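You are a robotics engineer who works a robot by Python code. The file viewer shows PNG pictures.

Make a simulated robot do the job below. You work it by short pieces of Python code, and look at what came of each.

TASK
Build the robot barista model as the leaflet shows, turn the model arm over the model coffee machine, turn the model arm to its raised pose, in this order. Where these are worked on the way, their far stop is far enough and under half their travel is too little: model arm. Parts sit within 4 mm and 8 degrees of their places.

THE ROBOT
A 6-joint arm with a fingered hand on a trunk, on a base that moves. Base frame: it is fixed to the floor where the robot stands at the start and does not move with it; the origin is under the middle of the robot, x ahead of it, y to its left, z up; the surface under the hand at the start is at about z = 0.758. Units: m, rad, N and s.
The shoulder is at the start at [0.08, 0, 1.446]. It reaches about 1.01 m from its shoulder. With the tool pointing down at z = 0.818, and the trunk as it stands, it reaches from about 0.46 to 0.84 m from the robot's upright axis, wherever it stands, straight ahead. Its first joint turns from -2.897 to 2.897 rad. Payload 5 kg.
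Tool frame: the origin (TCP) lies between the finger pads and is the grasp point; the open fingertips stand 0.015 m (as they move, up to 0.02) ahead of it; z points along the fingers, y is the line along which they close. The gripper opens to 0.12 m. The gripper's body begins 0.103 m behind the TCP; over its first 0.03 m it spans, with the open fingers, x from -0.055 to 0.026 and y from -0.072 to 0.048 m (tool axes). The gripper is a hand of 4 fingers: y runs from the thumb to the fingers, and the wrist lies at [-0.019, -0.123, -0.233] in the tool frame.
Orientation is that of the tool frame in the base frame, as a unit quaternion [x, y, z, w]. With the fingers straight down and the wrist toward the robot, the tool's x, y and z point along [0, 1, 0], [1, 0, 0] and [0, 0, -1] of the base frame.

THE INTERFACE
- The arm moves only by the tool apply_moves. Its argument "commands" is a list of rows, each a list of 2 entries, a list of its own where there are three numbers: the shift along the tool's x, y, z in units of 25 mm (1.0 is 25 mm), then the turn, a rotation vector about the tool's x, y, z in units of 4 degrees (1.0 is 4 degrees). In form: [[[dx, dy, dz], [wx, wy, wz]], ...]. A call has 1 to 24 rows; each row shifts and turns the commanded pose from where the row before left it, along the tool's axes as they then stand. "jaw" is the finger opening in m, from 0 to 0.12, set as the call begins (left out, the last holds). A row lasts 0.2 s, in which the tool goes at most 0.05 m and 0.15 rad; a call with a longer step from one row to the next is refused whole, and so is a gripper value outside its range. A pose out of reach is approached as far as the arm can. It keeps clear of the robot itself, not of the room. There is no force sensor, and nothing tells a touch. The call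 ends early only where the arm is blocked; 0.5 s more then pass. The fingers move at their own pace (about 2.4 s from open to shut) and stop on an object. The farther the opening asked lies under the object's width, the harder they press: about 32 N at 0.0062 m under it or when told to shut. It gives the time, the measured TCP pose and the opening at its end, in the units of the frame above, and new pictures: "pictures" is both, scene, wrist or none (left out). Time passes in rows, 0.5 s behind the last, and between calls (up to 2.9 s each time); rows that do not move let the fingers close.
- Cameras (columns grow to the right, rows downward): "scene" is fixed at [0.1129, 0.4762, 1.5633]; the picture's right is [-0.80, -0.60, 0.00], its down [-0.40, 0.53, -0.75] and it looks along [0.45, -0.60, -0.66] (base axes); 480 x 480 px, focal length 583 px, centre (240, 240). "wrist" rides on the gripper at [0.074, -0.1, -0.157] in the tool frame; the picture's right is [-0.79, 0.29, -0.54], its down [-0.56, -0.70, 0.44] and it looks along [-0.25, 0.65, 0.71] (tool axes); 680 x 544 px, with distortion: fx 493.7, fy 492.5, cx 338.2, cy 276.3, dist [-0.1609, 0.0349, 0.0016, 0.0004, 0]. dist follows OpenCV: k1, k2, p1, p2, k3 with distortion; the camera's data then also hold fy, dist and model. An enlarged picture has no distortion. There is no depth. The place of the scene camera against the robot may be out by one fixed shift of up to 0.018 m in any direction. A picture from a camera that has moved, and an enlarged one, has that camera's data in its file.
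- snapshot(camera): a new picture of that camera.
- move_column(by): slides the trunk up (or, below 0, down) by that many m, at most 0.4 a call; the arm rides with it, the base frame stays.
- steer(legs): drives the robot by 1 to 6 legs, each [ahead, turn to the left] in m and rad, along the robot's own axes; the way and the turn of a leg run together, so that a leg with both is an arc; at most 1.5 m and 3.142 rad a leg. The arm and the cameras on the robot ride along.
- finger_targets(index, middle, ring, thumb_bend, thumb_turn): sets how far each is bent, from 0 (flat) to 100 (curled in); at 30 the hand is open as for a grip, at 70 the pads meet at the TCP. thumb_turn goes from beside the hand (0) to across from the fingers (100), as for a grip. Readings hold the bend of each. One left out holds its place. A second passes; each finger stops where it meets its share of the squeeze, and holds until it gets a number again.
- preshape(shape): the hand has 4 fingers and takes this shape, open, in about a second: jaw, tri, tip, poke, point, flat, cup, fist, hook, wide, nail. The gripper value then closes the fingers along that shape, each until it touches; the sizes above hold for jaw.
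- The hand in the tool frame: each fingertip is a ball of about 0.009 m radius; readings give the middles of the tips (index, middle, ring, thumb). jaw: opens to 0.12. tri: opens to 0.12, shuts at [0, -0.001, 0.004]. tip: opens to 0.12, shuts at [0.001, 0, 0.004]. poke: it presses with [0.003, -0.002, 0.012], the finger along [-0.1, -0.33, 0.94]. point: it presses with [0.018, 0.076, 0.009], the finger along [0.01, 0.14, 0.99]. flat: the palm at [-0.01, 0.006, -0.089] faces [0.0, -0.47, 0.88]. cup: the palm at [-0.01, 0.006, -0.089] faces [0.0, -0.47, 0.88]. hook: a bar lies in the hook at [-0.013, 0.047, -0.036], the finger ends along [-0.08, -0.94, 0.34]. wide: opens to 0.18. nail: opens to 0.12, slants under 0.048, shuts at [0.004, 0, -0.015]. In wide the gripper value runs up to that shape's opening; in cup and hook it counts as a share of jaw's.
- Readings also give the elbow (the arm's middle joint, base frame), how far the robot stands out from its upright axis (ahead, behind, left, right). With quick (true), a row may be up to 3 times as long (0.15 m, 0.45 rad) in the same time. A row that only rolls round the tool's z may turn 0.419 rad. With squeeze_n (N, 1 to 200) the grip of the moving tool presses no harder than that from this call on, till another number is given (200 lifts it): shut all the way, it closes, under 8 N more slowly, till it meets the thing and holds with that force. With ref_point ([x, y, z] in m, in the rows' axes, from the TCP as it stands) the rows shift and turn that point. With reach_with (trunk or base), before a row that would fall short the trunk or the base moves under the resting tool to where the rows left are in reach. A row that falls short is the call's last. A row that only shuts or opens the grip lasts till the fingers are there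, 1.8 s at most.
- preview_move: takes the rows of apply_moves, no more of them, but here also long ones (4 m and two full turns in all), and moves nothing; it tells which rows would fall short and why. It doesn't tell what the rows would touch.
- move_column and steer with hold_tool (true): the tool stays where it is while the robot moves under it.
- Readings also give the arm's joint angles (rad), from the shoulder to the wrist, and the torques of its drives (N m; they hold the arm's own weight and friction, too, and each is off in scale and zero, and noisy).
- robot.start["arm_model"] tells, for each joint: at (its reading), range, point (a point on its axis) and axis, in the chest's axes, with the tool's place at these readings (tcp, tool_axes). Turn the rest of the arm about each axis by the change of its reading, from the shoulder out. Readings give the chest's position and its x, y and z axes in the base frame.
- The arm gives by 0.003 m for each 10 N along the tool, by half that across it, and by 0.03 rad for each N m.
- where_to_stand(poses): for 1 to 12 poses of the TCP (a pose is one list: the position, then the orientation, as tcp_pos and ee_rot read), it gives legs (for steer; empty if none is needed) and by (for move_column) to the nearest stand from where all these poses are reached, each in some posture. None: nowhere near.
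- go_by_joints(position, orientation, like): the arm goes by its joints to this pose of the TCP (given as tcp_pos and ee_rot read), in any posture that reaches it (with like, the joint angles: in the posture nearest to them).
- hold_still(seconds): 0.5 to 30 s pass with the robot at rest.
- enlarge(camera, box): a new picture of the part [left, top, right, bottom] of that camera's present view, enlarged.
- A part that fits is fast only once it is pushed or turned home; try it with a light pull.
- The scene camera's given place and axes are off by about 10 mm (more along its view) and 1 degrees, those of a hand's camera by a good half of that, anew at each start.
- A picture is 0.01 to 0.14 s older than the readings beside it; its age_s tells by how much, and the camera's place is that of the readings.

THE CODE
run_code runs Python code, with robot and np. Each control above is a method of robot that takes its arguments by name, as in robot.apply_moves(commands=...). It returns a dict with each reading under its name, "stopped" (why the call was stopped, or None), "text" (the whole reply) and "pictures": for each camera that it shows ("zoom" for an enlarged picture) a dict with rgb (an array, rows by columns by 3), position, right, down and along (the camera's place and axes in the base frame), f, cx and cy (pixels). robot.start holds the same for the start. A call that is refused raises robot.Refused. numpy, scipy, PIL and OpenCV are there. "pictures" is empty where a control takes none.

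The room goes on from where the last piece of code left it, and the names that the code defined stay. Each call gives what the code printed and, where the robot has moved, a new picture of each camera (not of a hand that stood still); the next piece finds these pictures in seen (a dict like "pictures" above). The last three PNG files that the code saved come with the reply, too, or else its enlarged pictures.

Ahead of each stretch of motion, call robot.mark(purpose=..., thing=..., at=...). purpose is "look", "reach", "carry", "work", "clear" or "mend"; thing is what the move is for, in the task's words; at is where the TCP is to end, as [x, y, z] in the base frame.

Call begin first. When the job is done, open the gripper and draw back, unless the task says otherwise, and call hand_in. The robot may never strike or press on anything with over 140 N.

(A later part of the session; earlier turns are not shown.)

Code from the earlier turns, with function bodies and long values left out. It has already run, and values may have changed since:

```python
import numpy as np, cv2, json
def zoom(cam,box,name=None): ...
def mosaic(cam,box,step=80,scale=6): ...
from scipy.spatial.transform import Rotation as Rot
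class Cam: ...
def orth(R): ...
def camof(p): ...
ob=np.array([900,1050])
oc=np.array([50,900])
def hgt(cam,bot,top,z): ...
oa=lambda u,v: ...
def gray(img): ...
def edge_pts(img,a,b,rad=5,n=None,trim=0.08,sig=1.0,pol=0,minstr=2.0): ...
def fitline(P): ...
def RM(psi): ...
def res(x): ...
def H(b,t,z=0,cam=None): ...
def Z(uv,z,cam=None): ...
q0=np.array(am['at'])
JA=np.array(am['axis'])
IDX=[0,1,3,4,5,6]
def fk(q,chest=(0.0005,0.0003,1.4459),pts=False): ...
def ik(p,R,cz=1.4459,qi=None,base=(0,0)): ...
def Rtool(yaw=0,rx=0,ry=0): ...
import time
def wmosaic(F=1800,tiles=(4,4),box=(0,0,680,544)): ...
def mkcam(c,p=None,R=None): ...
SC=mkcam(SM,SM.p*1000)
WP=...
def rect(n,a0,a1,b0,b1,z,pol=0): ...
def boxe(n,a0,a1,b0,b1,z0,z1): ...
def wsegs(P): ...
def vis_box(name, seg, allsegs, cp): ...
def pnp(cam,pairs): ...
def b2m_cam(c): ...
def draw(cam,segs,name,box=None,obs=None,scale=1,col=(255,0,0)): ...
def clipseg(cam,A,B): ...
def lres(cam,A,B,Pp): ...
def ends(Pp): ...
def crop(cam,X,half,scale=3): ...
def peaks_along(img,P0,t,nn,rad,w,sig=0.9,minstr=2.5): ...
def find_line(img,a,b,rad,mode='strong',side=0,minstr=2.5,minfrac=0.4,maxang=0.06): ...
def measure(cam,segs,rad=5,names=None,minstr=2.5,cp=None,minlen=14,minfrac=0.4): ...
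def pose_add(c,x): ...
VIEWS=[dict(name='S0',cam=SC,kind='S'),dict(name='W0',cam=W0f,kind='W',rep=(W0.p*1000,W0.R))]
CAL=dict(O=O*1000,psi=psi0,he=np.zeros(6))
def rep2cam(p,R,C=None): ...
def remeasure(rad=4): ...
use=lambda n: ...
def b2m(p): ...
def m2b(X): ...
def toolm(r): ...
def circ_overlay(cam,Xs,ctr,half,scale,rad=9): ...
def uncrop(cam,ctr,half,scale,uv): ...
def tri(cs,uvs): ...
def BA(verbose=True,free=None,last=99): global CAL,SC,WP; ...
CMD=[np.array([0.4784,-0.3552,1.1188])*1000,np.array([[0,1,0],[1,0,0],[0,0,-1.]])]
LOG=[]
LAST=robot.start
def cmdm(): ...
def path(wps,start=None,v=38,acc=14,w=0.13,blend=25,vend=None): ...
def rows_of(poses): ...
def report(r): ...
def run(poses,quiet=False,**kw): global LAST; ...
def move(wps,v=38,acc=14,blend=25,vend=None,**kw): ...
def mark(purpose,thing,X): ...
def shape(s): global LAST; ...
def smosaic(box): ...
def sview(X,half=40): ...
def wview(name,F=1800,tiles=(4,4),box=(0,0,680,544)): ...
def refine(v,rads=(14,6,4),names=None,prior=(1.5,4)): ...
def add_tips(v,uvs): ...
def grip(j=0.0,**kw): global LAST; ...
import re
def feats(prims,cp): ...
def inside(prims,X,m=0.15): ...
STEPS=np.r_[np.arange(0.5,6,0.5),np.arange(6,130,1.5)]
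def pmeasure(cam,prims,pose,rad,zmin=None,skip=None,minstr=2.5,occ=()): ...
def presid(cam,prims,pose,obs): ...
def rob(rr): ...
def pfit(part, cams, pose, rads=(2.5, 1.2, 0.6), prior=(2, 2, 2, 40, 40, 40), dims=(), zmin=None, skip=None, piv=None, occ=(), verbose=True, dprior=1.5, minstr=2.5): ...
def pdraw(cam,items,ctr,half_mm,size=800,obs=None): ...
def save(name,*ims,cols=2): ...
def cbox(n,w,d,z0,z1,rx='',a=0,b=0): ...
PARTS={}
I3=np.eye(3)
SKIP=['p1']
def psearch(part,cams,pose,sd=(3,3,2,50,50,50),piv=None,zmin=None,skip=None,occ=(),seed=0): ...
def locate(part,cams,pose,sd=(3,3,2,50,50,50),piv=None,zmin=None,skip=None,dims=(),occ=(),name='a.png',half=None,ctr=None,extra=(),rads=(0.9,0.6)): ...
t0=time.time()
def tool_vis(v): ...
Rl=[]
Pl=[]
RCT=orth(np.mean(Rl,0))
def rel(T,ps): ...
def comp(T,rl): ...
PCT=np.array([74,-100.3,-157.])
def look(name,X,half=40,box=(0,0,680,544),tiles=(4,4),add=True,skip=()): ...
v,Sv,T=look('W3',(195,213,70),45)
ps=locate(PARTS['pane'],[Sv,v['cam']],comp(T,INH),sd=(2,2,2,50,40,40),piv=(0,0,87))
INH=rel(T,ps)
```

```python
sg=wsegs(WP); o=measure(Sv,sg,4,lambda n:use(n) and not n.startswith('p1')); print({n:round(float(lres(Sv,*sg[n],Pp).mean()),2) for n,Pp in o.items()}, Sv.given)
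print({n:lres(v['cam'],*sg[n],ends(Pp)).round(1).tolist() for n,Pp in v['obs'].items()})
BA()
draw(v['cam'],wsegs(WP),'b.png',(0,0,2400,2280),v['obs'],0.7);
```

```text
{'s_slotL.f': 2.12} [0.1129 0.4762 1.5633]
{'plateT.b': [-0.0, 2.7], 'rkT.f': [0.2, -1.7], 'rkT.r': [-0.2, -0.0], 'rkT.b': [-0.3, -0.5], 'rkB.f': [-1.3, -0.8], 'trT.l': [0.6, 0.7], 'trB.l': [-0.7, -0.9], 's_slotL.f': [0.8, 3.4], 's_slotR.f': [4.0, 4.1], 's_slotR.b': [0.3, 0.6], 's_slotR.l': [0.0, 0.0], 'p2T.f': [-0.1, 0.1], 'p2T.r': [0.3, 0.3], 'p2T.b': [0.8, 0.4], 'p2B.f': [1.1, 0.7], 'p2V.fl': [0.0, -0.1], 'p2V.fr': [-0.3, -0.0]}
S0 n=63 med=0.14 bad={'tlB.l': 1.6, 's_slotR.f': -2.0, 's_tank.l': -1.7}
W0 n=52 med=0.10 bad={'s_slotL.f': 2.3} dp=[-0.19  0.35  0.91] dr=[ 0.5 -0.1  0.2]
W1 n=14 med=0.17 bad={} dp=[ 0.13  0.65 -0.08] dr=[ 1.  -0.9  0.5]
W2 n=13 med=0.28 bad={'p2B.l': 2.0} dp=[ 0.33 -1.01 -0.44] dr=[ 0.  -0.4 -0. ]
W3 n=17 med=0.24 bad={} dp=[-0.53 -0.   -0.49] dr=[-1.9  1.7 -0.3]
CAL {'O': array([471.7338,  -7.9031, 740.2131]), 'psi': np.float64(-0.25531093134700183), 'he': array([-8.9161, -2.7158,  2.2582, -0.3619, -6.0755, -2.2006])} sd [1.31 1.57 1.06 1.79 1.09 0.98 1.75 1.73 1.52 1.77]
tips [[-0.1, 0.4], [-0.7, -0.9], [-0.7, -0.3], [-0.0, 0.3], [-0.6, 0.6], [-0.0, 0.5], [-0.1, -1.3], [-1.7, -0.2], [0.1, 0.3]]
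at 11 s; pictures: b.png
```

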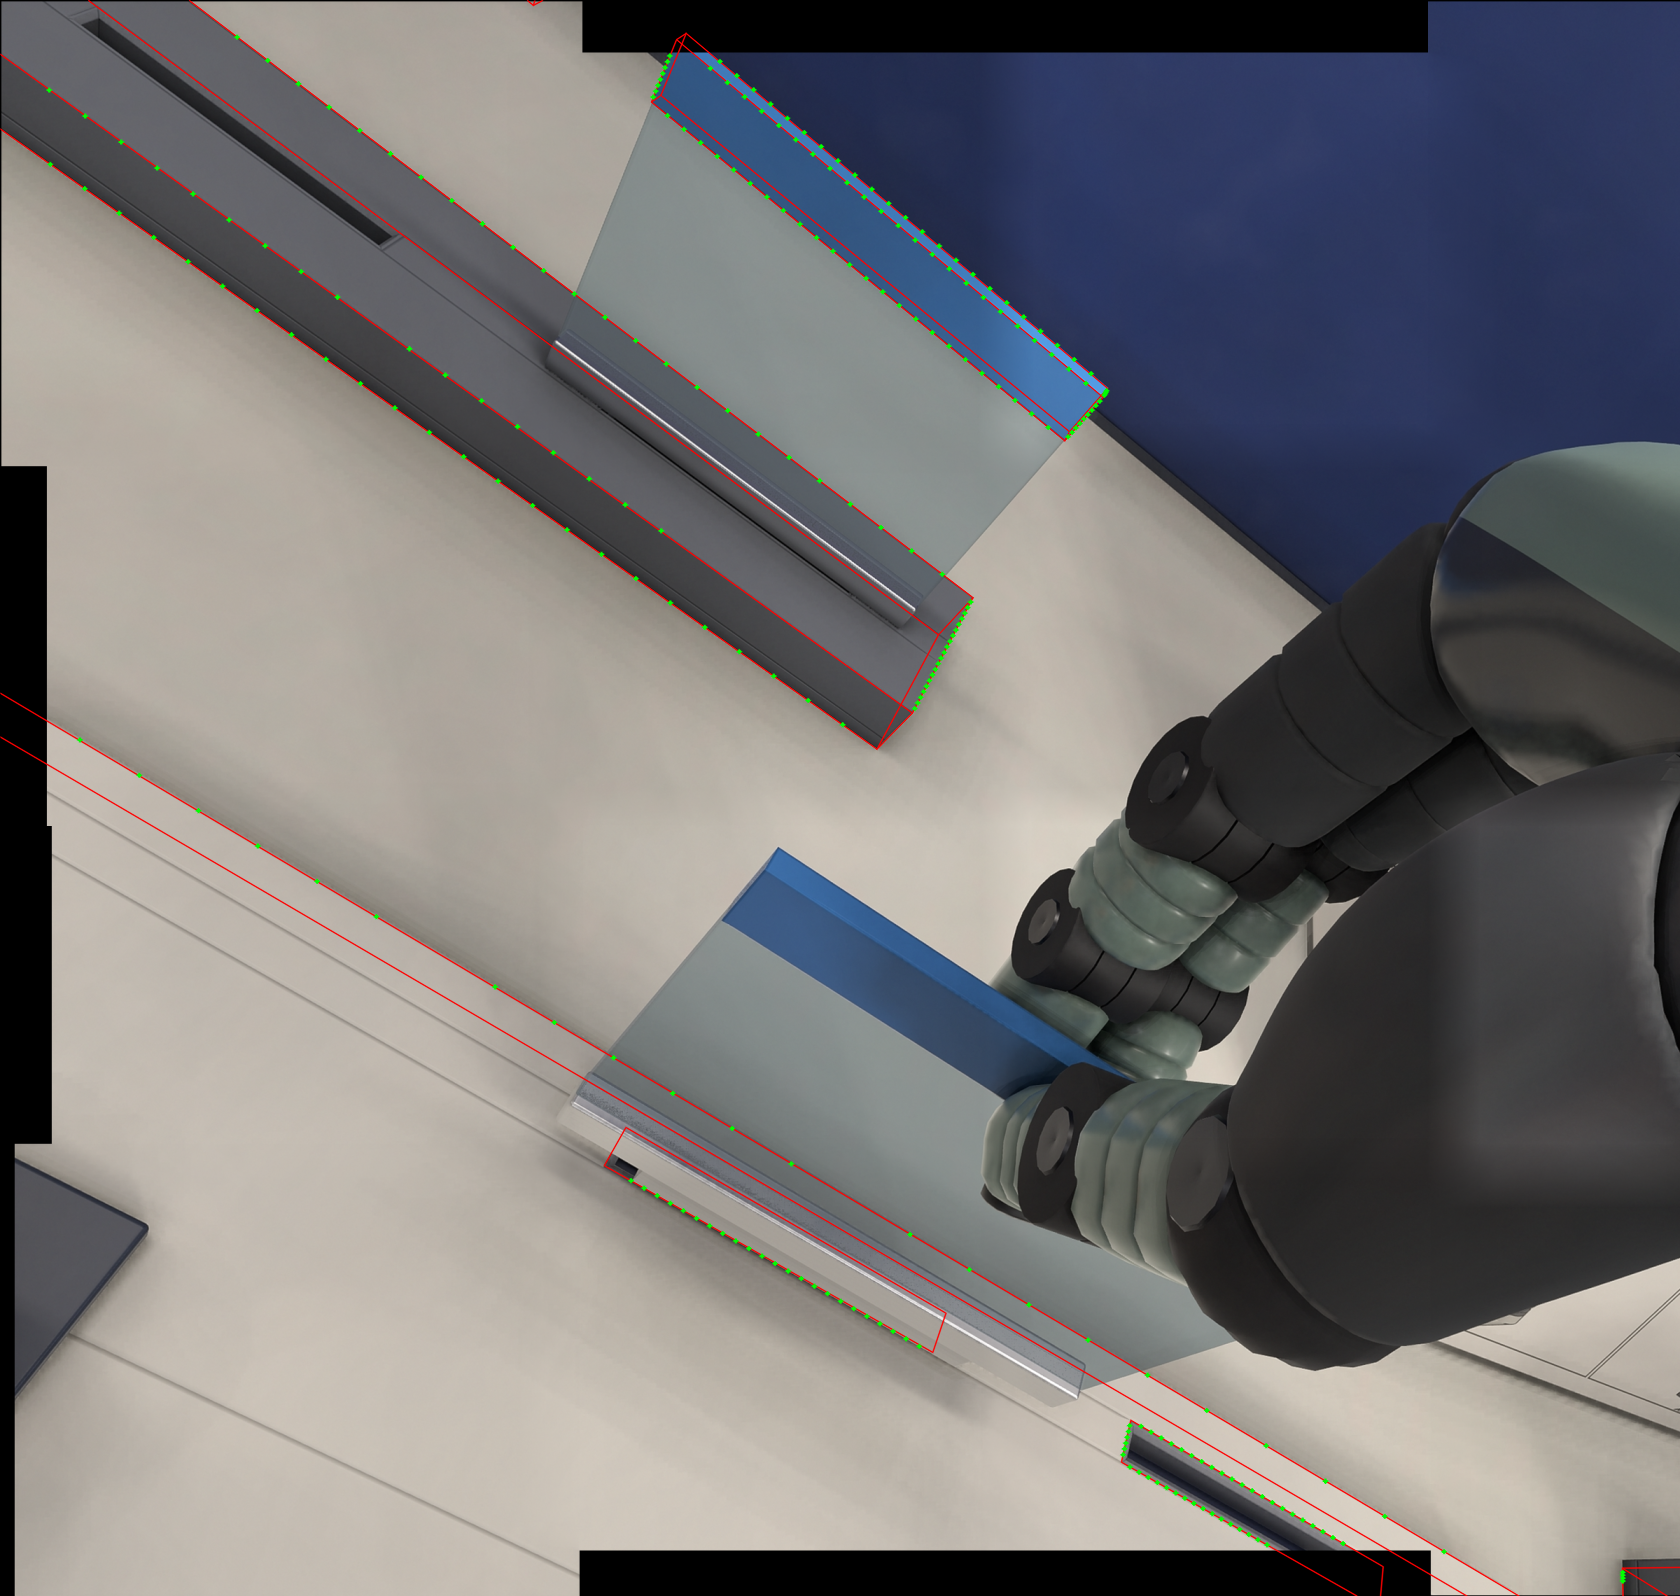

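```python
def clipseg(cam,A,B):
    ts=np.linspace(0,1,201); X=A+ts[:,None]*(B-A); z=((X-cam.p)@cam.R)[:,2]; uv=cam.proj(X)
    ok=(z>40)&(uv[:,0]>10)&(uv[:,1]>10)&(uv[:,0]<cam.img.shape[1]-10)&(uv[:,1]<cam.img.shape[0]-10)
    i=np.where(ok)[0]
    if len(i): i=i[cam.img[uv[i,1].astype(int),uv[i,0].astype(int)].sum(1)>0]
    if len(i)<3: return None
    return uv[i[0]],uv[i[-1]]
c0=VIEWS[0]['cam']
print([Z(ob+u,23,mkcam(c0,c0.p/1000)) for u in [(283,684),(422,822),(608,712)]],[Z(oc+u,0,mkcam(c0,c0.p/1000)) for u in [(0,447),(1065,0)]],H(ob+(423,833),ob+(422,822),.018,mkcam(c0,c0.p/1000)))
_ws=wsegs
WP.update(cb_a0=19,cb_a1=91,cb_b0=89,cb_b1=161,cb_z=23,wall_b=569,front_b=-50)
print([Z(oc+u,0,mkcam(c0,c0.p/1000)) for u in [(765,1848),(1300,1482)]])
```

```text
[array([ 19.6, 160.3,  23. ]), array([19.6, 89.9, 23. ]), array([90.5, 89.7, 23. ])] [array([-174.8,  577.4,    0. ]), array([282.9, 578.7,   0. ])] (array([19.8, 89.7, 18. ]), array([19.6, 89.9, 23. ]))
[array([-235.1,  -40.2,    0. ]), array([-70.3, -40.1,   0. ])]
at 11 s; pictures: none, as the robot has not moved
```

```python
WP.update(cb_a0=19.8,cb_a1=90.3,cb_b0=89.8,cb_b1=160.3,cb_z=23,wall_b=578,wall_z=0,front_b=-40)
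def wsegs(P):
    d=_ws(P); d.update(boxe('cb',P['cb_a0'],P['cb_a1'],P['cb_b0'],P['cb_b1'],P['hp'],P['cb_z']))
    for i,(a0,a1) in enumerate([(-400,-100),(-100,280)]):
        d[f'wall{i}.x']=(np.array([a0,P['wall_b'],P['wall_z']]),np.array([a1,P['wall_b'],P['wall_z']]))
    return d
use=lambda n: not(n.startswith('plateB') or n.startswith('cbT.f') or n.startswith('cbT.l') or 'V.' in n and not n.startswith('p1') and not n.startswith('p2'))
WP.update(s_slotL_b=213.0,s_slotR_b=213.0,s_slotL_d=9.7,s_slotR_d=9.7)
VIEWS[0]['skip']=['s_slotL.f','s_slotR.f','s_tank.l','tlB.l']; VIEWS[2]['skip']=['rkT.l']; VIEWS[3]['skip']=['p1','rkT.l','p2B.l']; VIEWS[4]['skip']=['p1','s_slotL']
remeasure(7); BA(False); remeasure(3.5); BA()
print({k:round(float(v),2) for k,v in WP.items()})
sg=wsegs(WP); Sv=mkcam(Sv,SC.p,SC.R); o=measure(Sv,sg,4,lambda n:use(n) and not n.startswith('p1')); print({n:round(float(lres(Sv,*sg[n],Pp).mean()),2) for n,Pp in o.items()})
T=tool_vis(v); ps=locate(PARTS['pane'],[Sv,v['cam']],ps,sd=(1,1,1,20,20,20),piv=(0,0,87),dims=('pw','pt','ph'))
```

```text
S0 n=64 med=0.13 bad={}
W0 n=58 med=0.09 bad={} dp=[-0.11  0.37  1.14] dr=[ 0.5 -0.   0.3]
W1 n=15 med=0.20 bad={} dp=[ 0.07  0.88 -0.36] dr=[-0.1 -0.3  0.7]
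W2 n=12 med=0.22 bad={} dp=[ 0.53 -1.16 -0.44] dr=[ 0.3 -0.6 -0.1]
W3 n=19 med=0.21 bad={'cbT.r': -2.9} dp=[-0.74 -0.09 -0.45] dr=[-1.   1.4 -0.4]
CAL {'O': array([471.5631,  -8.329 , 740.4374]), 'psi': np.float64(-0.25426242815723277), 'he': array([-8.8722, -2.3267,  2.5124,  0.6669, -6.3497, -2.8457])} sd [1.31 1.56 1.05 1.73 1.08 0.98 1.74 1.71 1.52 1.73]
tips [[-0.2, 0.4], [-0.8, -1.0], [-0.8, -0.3], [-0.0, 0.4], [-0.6, 0.7], [0.0, 0.5], [-0.1, -1.2], [-1.3, -0.4], [0.6, 0.2]]
{'Lp': 429.84, 'Wp': 229.61, 'hp': 17.53, 'ht': 21.59, 'rk_a0': -134.96, 'rk_a1': 164.96, 'rk_b0': 361.48, 'rk_b1': 417.61, 'tl_a0': -274.37, 'tl_a1': -64.9, 'tl_b0': 14.92, 'tl_b1': 264.92, 'tr_a0': 494.54, 'tr_a1': 704.73, 'tr_b0': 14.84, 'tr_b1': 262.32, 's_slotL_a': 194.97, 's_slotL_b': 212.84, 's_slotL_w': 84.75, 's_slotL_d': 9.89, 's_slotR_a': 334.92, 's_slotR_b': 213.0, 's_slotR_w': 84.66, 's_slotR_d': 9.73, 's_drip_a': 292.99, 's_drip_b': 124.99, 's_drip_w': 24.78, 's_drip_d': 36.81, 's_mach_a': 339.97, 's_mach_b': 125.03, 's_mach_w': 44.74, 's_mach_d': 28.74, 's_tank_a': 386.92, 's_tank_b': 125.02, 's_tank_w': 14.79, 's_tank_d': 36.8, 's_milk_a': 334.99, 's_milk_b': 53.07, 's_milk_w': 18.77, 's_milk_d': 18.78, 's_menu_a': 396.64, 's_menu_b': 33.07, 's_menu_w': 29.32, 's_menu_d': 9.73, 's_pad_a': 195.03, 's_pad_b': 45.02, 's_pad_w': 16.8, 's_pad_d': 16.75, 'p1_a': -59.96, 'p1_b': 389.79, 'p2_a': 90.04, 'p2_b': 389.81, 'p_L': 119.77, 'p_t': 4.53, 'p_z': 121.52, 'p_band': 15.81, 'cb_a0': 19.5, 'cb_a1': 90.44, 'cb_b0': 89.66, 'cb_b1': 160.21, 'cb_z': 23.82, 'wall_b': 577.35, 'front_b': -40.0, 'wall_z': 0.04}
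{'plateT.b': 1.0, 's_slotL.f': -0.35, 's_slotR.f': -1.94, 's_slotR.b': -0.18, 's_slotR.l': -0.35}
  search [ 0.1 -0.5 -0.1  3.   2.3  0.9] score 0.35
  n 14 med mm 0.15 bad {'glassV.bl': -0.4}
  n 16 med mm 0.04 bad {}
  pose [197.03 207.67  38.68] rot deg [-2.72 -2.17 -1.16] sd [0.04 0.1  0.16] [0.06 0.04 0.06] {'pw': (79.75, 0.17), 'pt': (5.63, 0.29), 'ph': (9.96, 0.28)}
at 11 s; pictures: a.png
```

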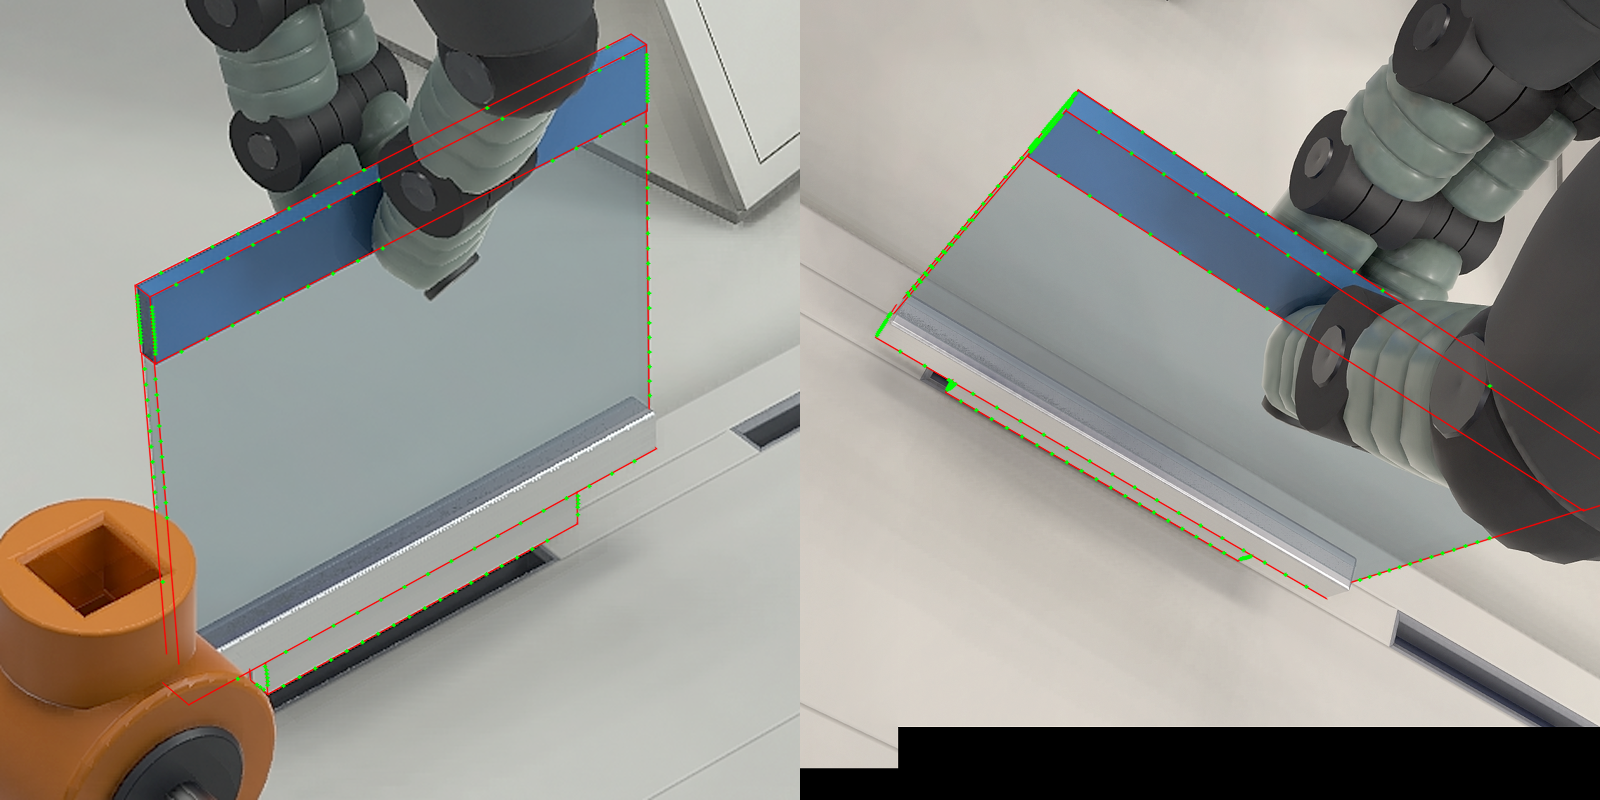

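```python
PARTS['pane']['d'].update(pw=80,pt=5,ph=10)
def target(ps,P,Rg=I3):
    # commanded tool pose that brings the part from ps to (P,Rg)
    pc,Rc_=cmdm(); dR=Rg@ps[1].T; return np.array(P,float)+dR@(pc-ps[0]),dR@Rc_
INH=rel(T,ps)
tp=target(ps,(195,213,30.2)); print(tp[0])
r=move([tp],v=12)
v,Sv,T=look('W4',(195,213,70),45,skip=['s_slotL','cbT.r'],add=False)
ps=locate(PARTS['pane'],[Sv,v['cam']],comp(T,INH),sd=(1,1,1,20,20,20),piv=(0,0,87),skip='pegV')
```

```text
[195.8762 214.2213 119.4896]
t=11.7 stop=None tcp=[197.6 214.3 121. ] err=[1.7 0.1 1.5] rerr=[ 3.  1. -2.] open=0.1 chest=1.4459 q=[0.543, 0.255, 0.0, 1.503, 0.248, -1.105, -0.328]
   tips [[10.1, 7.2, 5.3], [-8.6, 6.2, 4.1], [-33.0, -4.4, -77.8], [0.9, -10.5, 3.7]] tq [-0.05, 18.6, -0.57, 10.61, 0.45, 1.44, 0.09]
W4 n 17 med 0.42 bad {} dp [-0.46 -0.36 -1.16] dr [ 0.8 -0.8 -0.9] sd [0.14 0.08 0.11 0.38 0.4  0.25]
  tool vis [197.13 213.87 120.07] vs cmd [ 1.26 -0.36  0.58] [ 1.6 -2.6 -2.9]
  search [-0.   0.1 -0.1 -3.1 -1.5 -1.3] score 0.43
  n 11 med mm 0.08 bad {}
  n 14 med mm 0.06 bad {'glassV.fl': 0.6}
  pose [196.6  213.12  29.49] rot deg [-0.02 -0.02 -0.18] sd [0.04 0.1  0.14] [0.06 0.05 0.06] {}
at 12 s; pictures: scene, wrist, a.png
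```

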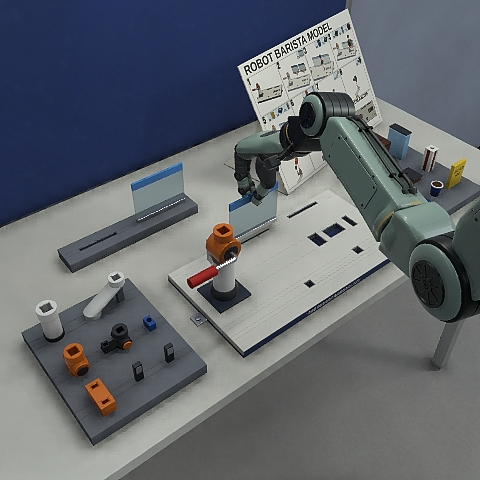

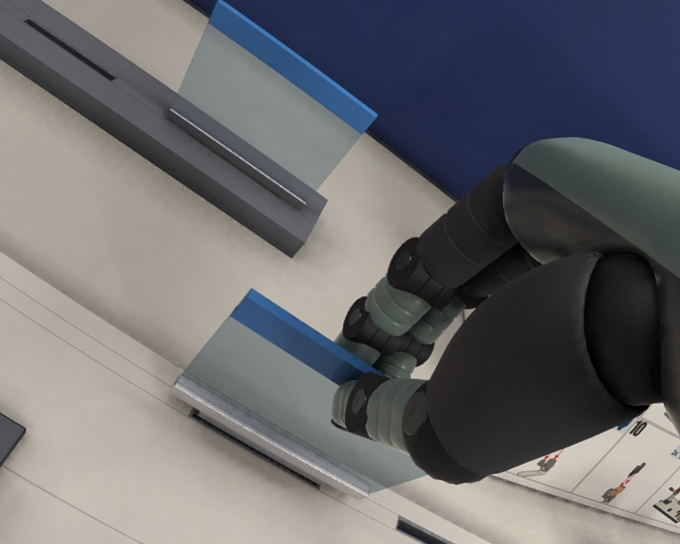

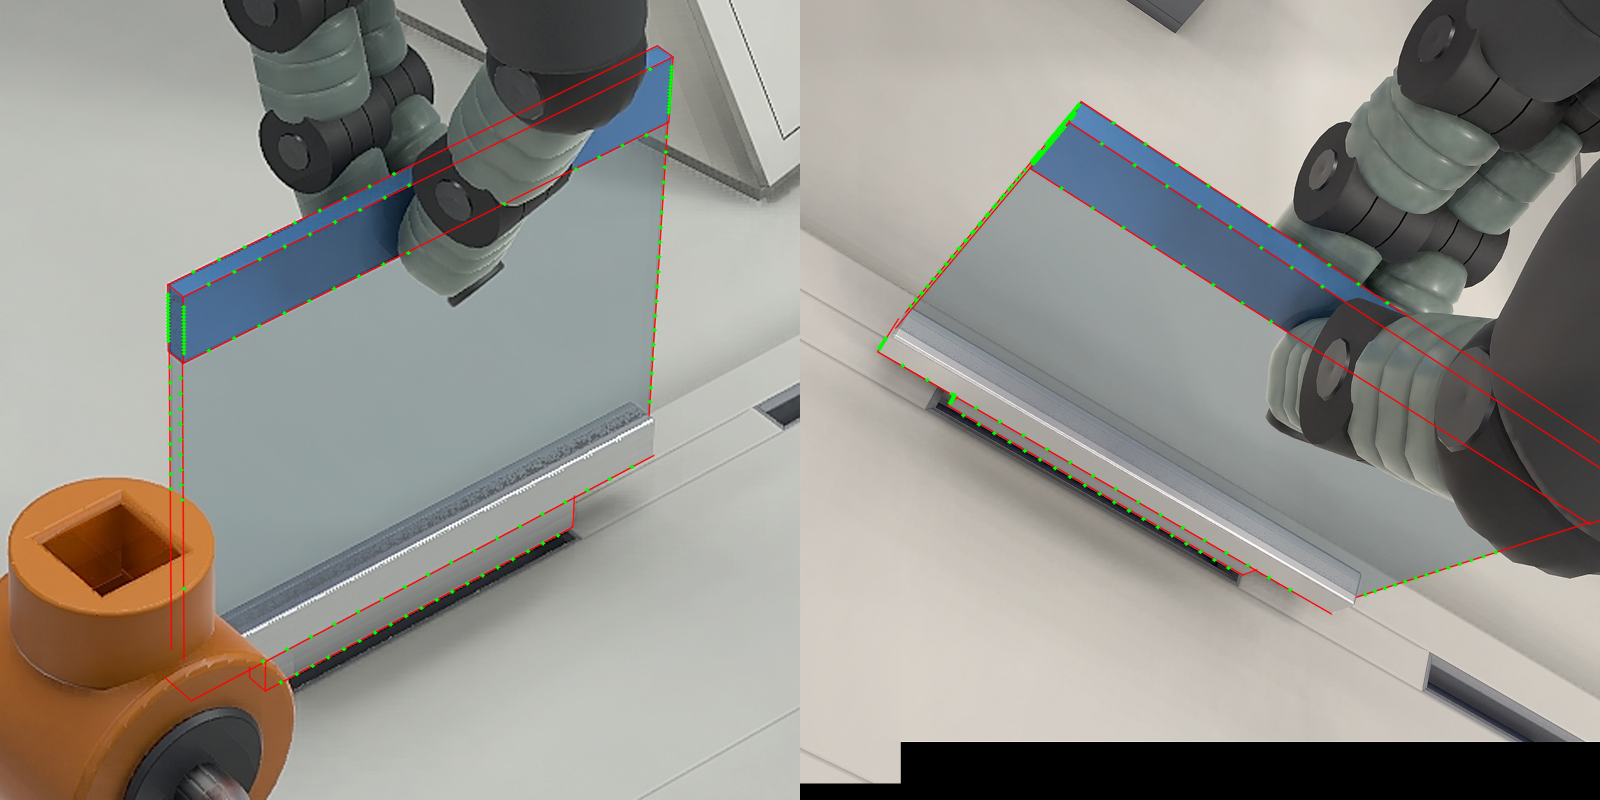

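```python
INH=rel(T,ps); HP=17.6
mark('work','left glass pane',(195,213,105))
t1=target(ps,(195.2,213,27.5)); t2=target(ps,(195.2,213,HP-3))
r=move([(*t1,4),(*t2,4)],v=4,blend=1,vend=2)
v,Sv,T=look('W5',(195,213,70),45,skip=['s_slotL','cbT.r'],add=False)
ps=locate(PARTS['pane'],[Sv,v['cam']],((195,213,HP+1),I3),sd=(1,1,2,20,20,20),zmin=HP); print(rel(T,ps)[0],INH[0])
```

```text
t=13.0 stop=None tcp=[197.1 214.3 110.1] err=[2.6 0.2 5.5] rerr=[ 5. -3. -1.] open=0.1 chest=1.4457 q=[0.541, 0.255, 0.0, 1.468, 0.255, -1.068, -0.344]
   tips [[15.2, 5.0, 5.3], [-14.9, 6.1, 3.8], [-33.0, -4.4, -77.8], [2.7, -10.8, 2.7]] tq [-2.21, 15.48, -0.4, 7.7, 0.99, 0.9, 0.13]
W5 n 16 med 0.27 bad {'plateT.b': -1.9, 'p2V.fr': 2.4} dp [-1.08 -1.39  2.12] dr [2.8 3.2 5.5] sd [0.15 0.1  0.13 0.47 0.44 0.27]
  tool vis [195.94 213.98 110.59] vs cmd [ 1.43 -0.08  5.99] [ 6.6 -2.8  5. ]
  search [  0.1   0.8   0.4  -0.4 -17.8   6.3] score 0.32
  n 8 med mm 0.19 bad {'bandT.f': -0.6, 'bandB.f': -0.8}
  n 12 med mm 0.08 bad {'glassV.fl': 0.4}
  pose [195.19 213.56  19.42] rot deg [-0.01 -1.15  0.32] sd [0.07 0.11 0.19] [0.07 0.05 0.07] {}
[-2.4175 -5.3793 90.9861] [-2.6143 -5.2032 90.3956]
at 13 s; pictures: scene, wrist, a.png
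```

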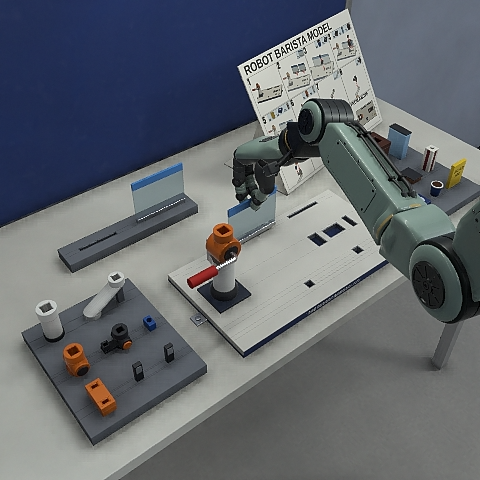

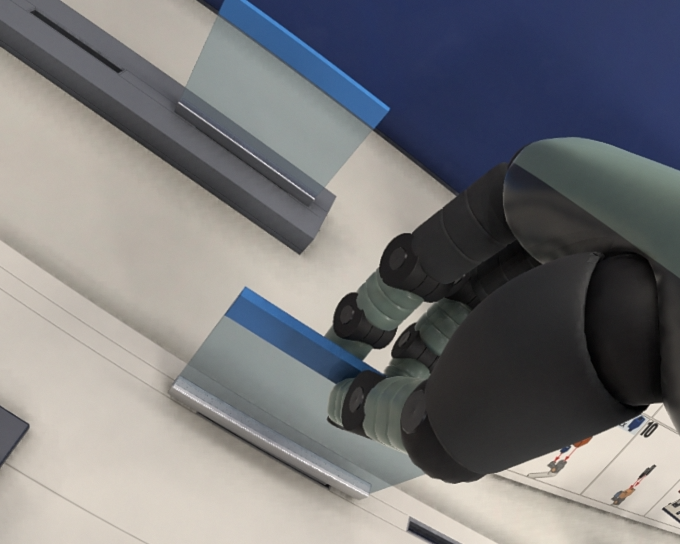

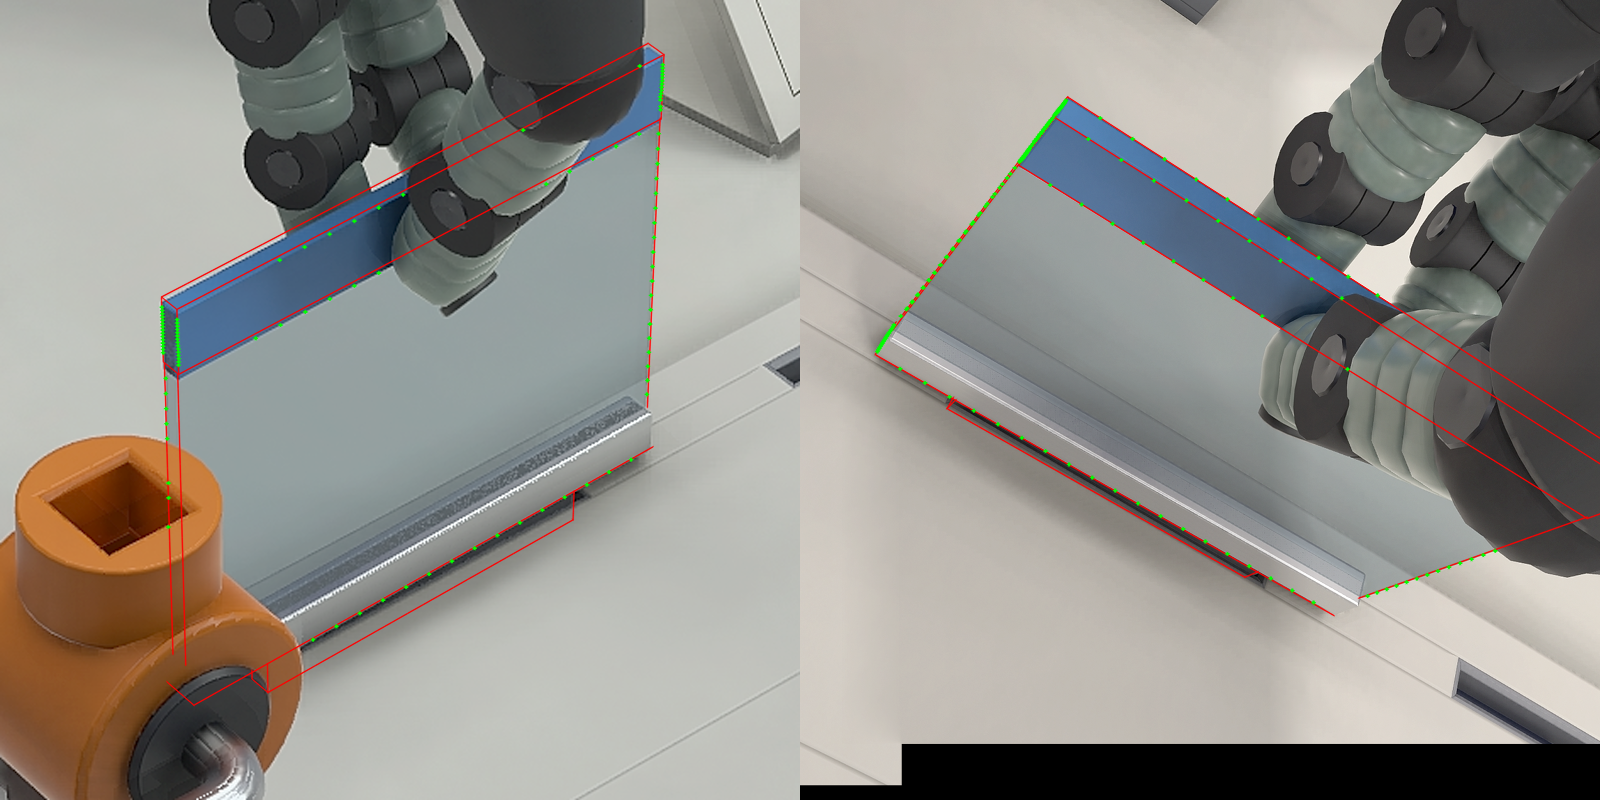

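```python
def jac(q,p):
    _,_,P=fk(np.array(q),pts=True); R=np.eye(3); J=[]
    for k,i in enumerate(IDX):
        ax=R@JA[i]/np.linalg.norm(JA[i]); J.append(np.cross(ax,p-P[k])); R=R@Rot.from_rotvec(JA[i]/np.linalg.norm(JA[i])*(q[i]-q0[i])).as_matrix()
    return np.array(J)
def force(r,ref):
    q=np.array(r['joint angles']); J=jac(q,fk(q)[0]); dt=(np.array(r['joint torques'])-ref['joint torques'])[IDX]; w=1/np.array([1.5,1.5,0.8,0.15,0.15,0.1])
    return RM(CAL['psi']).T@(-np.linalg.lstsq(J*w[:,None],dt*w,rcond=None)[0])
def shift(d,v=4,**kw):
    p,R=cmdm(); return move([(p+np.array(d,float),R)],v=v,vend=2,**kw)
ref=LOG[-2][2]; print(force(LAST,ref))
r=shift((0.5,0,-5),v=3); print(force(r,ref))
v,Sv,T=look('W6',(195,213,70),45,skip=['s_slotL','cbT.r'],add=False)
ps=locate(PARTS['pane'],[Sv,v['cam']],((195,213,HP+1),I3),sd=(1,1,2,20,20,20),zmin=HP); print(rel(T,ps)[0],INH[0])
```

```text
[ 3.4937 -2.6831  6.9168]
t=13.8 stop=None tcp=[197.3 214.1 107. ] err=[2.2 0.1 7.4] rerr=[ 9. -4. -1.] open=0.1 chest=1.4455 q=[0.543, 0.255, 0.0, 1.461, 0.258, -1.058, -0.351]
   tips [[11.6, 6.9, 4.6], [-9.8, 6.3, 3.9], [-33.0, -4.4, -77.8], [2.7, -9.7, 2.7]] tq [-2.21, 11.91, -1.07, 4.59, 0.9, -0.02, 0.15]
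[ 4.9045 -2.3895 12.8788]
W6 n 16 med 0.33 bad {} dp [ 0.3   0.19 -1.67] dr [ 0.3  1.9 -2.8] sd [0.13 0.08 0.12 0.39 0.4  0.25]
  tool vis [197.84 214.29 107.62] vs cmd [2.84 0.23 8.02] [10.2 -5.9 -1.9]
  search [ 0.1  0.5 -0.4  5.7 -3.4  7.8] score 0.39
  n 10 med mm 0.04 bad {}
  n 12 med mm 0.03 bad {}
  pose [195.05 213.47  18.13] rot deg [ 0.29 -0.13  0.46] sd [0.06 0.09 0.15] [0.06 0.04 0.06] {}
[-0.0284 -5.9767 89.34  ] [-2.6143 -5.2032 90.3956]
at 14 s; pictures: scene, wrist, a.png
```

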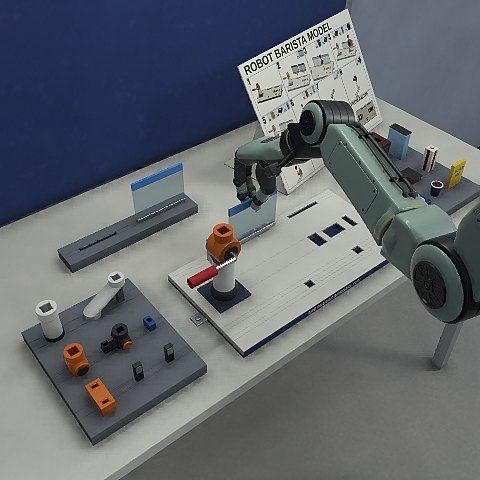

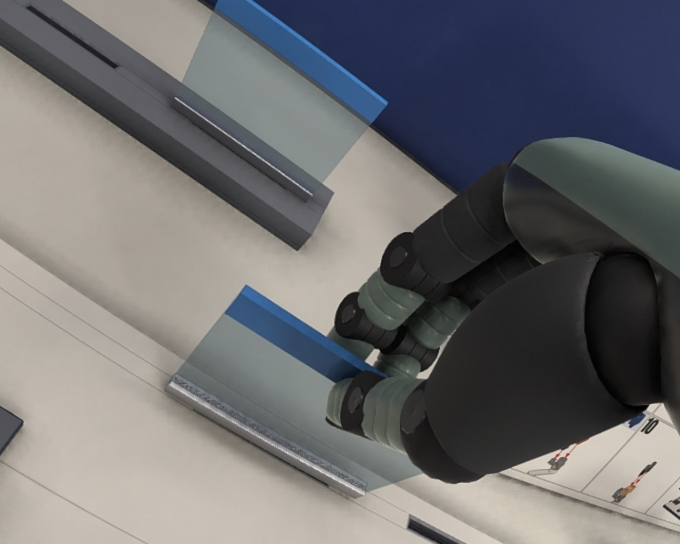

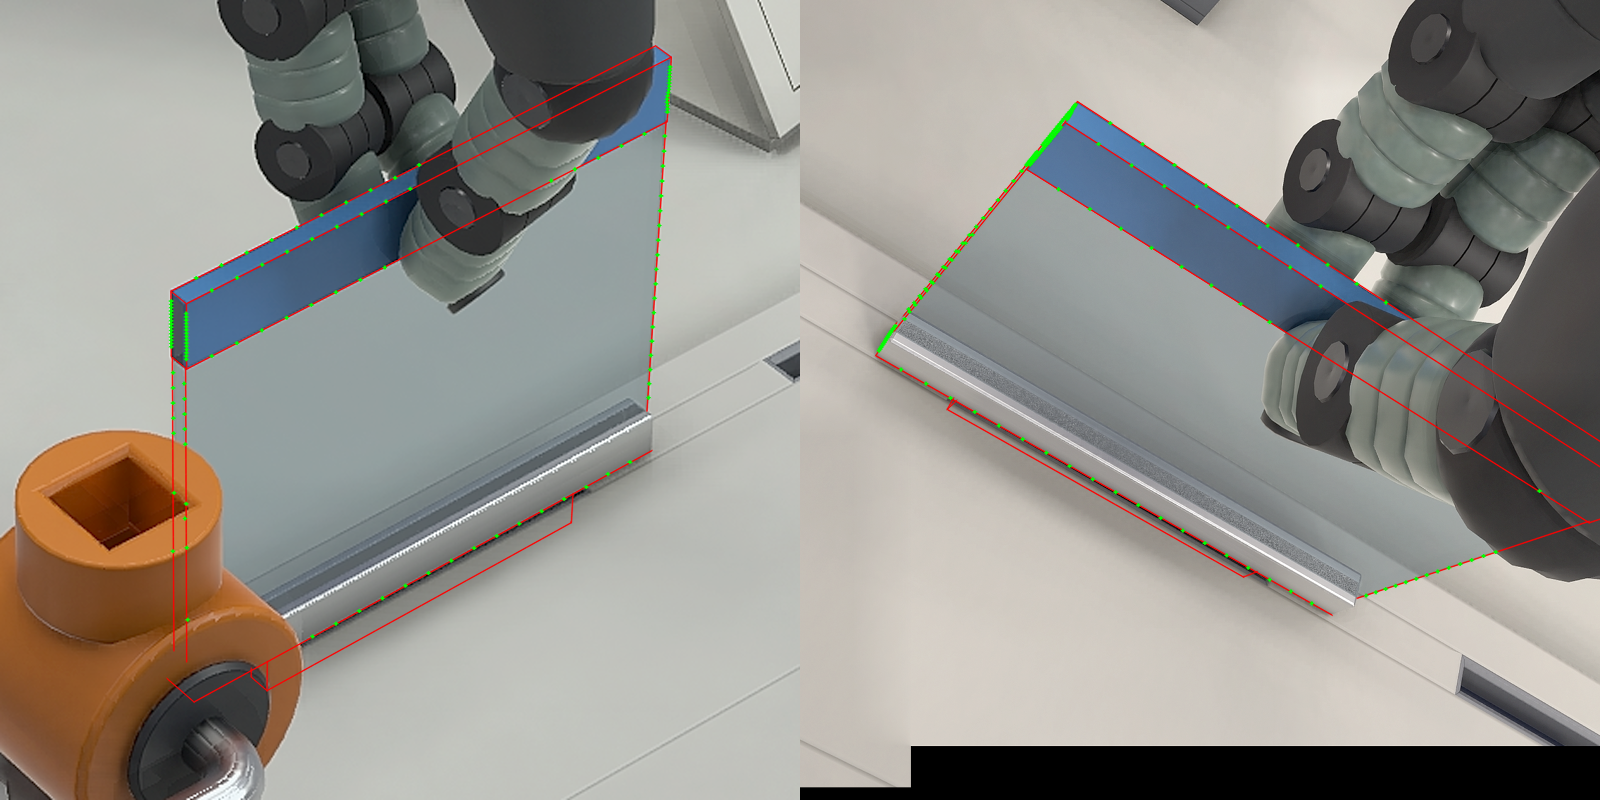

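```python
r=shift((0,0,10.3),v=5); print(force(r,ref))
v,Sv,T=look('W7',(195,213,70),45,skip=['s_slotL','cbT.r'],add=False)
ps=locate(PARTS['pane'],[Sv,v['cam']],((195,213,HP+1),I3),sd=(1,1,2,20,20,20),zmin=HP); print(rel(T,ps)[0],INH[0])
```

```text
t=14.8 stop=None tcp=[196.3 214.3 108.5] err=[ 1.3  0.2 -1.4] rerr=[ 2. -1.  2.] open=0.1 chest=1.4467 q=[0.543, 0.253, 0.0, 1.471, 0.258, -1.075, -0.349]
   tips [[11.6, 6.9, 4.6], [-12.4, 7.1, 4.3], [-33.0, -4.4, -77.8], [2.3, -10.8, 2.0]] tq [-2.18, 19.29, -0.7, 10.21, 1.38, 1.51, 0.27]
[ 3.6599 -2.3959  1.073 ]
W7 n 16 med 0.38 bad {} dp [-0.85  0.01 -1.62] dr [ 2.9 -1.4 -1.7] sd [0.13 0.08 0.12 0.38 0.4  0.26]
  tool vis [196.91 213.57 107.99] vs cmd [ 1.91 -0.49 -1.91] [ 1.8 -4.7  3.8]
  search [ 0.1  0.4 -0.2  5.7 -3.3  8.7] score 0.39
  n 10 med mm 0.06 bad {}
  n 12 med mm 0.03 bad {'glassV.fl': 0.6}
  pose [195.03 213.47  18.16] rot deg [ 0.31 -0.13  0.45] sd [0.06 0.09 0.15] [0.06 0.04 0.06] {}
[-1.0873 -4.5386 89.7336] [-2.6143 -5.2032 90.3956]
at 15 s; pictures: scene, wrist, a.png
```

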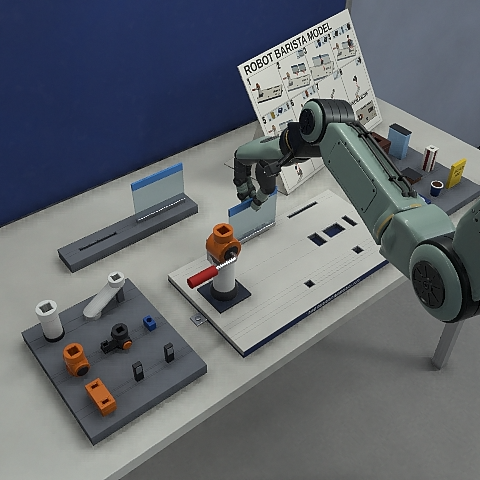

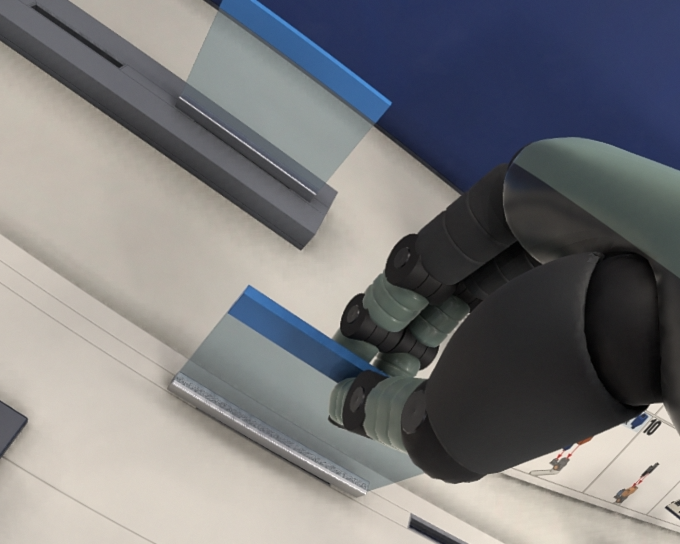

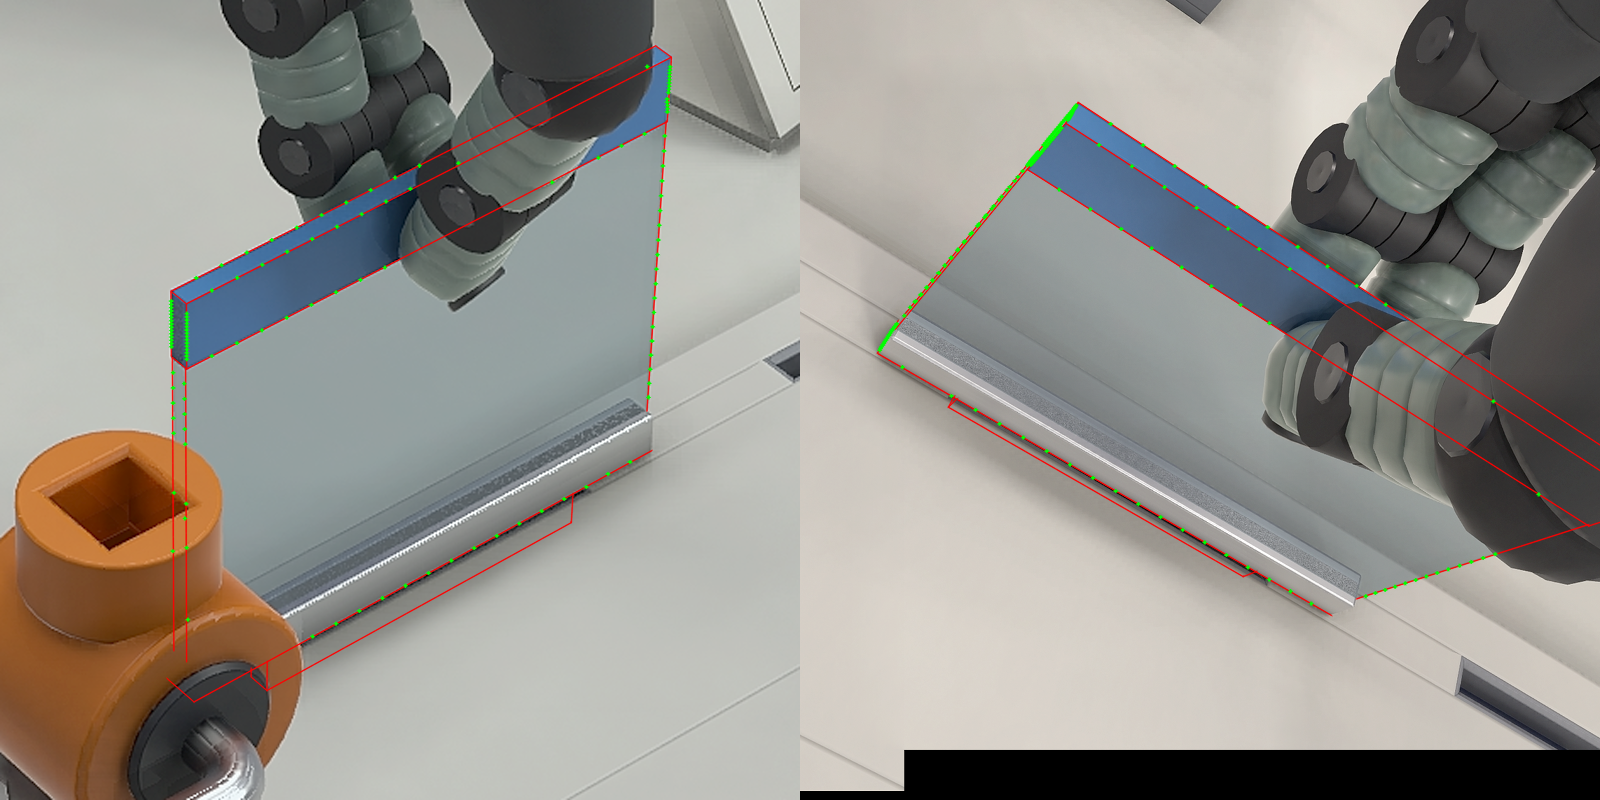

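```python
def Rx(d): return Rot.from_euler('x',d,degrees=True).as_matrix()
def Ry(d): return Rot.from_euler('y',d,degrees=True).as_matrix()
def Rz(d): return Rot.from_euler('z',d,degrees=True).as_matrix()
PLACED={'paneL':(PARTS['pane'],ps)}
def release(jaw,up,thing,v=20):
    p,R=cmdm(); mark('clear',thing,p+[0,0,up])
    return run([(p,R)]+path([(p+[0,0,up],R)],v=v,vend=10),jaw=jaw)
def let_go(jaw,wps,**kw):
    p,R=cmdm(); return run([(p,R)]+path(wps,**kw),jaw=jaw)
Rg=Rx(2.6)@Rtool()
mark('reach','right glass pane',(90,391.5,113))
p,R=cmdm()
r=let_go(0.026,[(p+[0,0,48],R,25),((90,391.5,158),Rg),((90,391.5,113),Rg,16)],blend=22)
r=grip(0.0)
SKIP=['p1','p2']
v,Sv,T=look('W8',(90,390,70),45,add=False,box=(0,130,680,544),tiles=(4,3))
ps=locate(PARTS['pane'],[Sv,v['cam']],((90,390,21.8),I3),sd=(1.5,1.5,1,50,20,30),zmin=21.8); INH=rel(T,ps); print(INH[0])
```

```text
t=18.8 stop=None tcp=[ 90.5 390.8 113.7] err=[ 0.5 -0.7  0.7] rerr=[-5. -1.  2.] open=27.7 chest=1.4468 q=[0.284, 0.777, 0.0, 0.609, 0.031, -0.7, -0.047]
   tips [[11.9, 22.3, 5.4], [-10.8, 22.5, 3.2], [-33.0, -8.5, -64.4], [0.1, -22.8, 3.4]] tq [0.04, 28.49, -0.1, 10.22, -0.03, 1.51, 0.01]
t=20.7 stop=None tcp=[ 90.1 390.8 113.8] err=[ 0.1 -0.7  0.8] rerr=[-0.  3.  1.] open=1.6 chest=1.4464 q=[0.284, 0.775, 0.0, 0.613, 0.031, -0.698, -0.047]
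   tips [[7.9, 5.4, 4.8], [-15.3, 6.8, 2.4], [-32.9, -8.1, -70.9], [-0.9, -10.5, 1.9]] tq [0.67, 28.47, -1.06, 10.05, -0.42, 1.52, -0.14]
W8 n 5 med 0.09 bad {} dp [ 0.01  0.01 -0.02] dr [-1.  -0.8 -0.8] sd [0.44 0.17 0.35 0.98 1.07 0.54]
  tool vis [ 90.21 390.37 113.14] vs cmd [ 0.21 -1.13  0.14] [-3.6 -0.9  1. ]
  search [ 0.6  0.1  0.8 14.1 -4.  11.5] score 0.43
  n 10 med mm 0.06 bad {}
  n 12 med mm 0.03 bad {}
  pose [ 90.49 389.96  22.75] rot deg [ 0.78 -0.23  0.63] sd [0.07 0.1  0.17] [0.06 0.04 0.06] {}
[-0.1944 -4.182  90.2979]
at 21 s; pictures: scene, wrist, a.png
```

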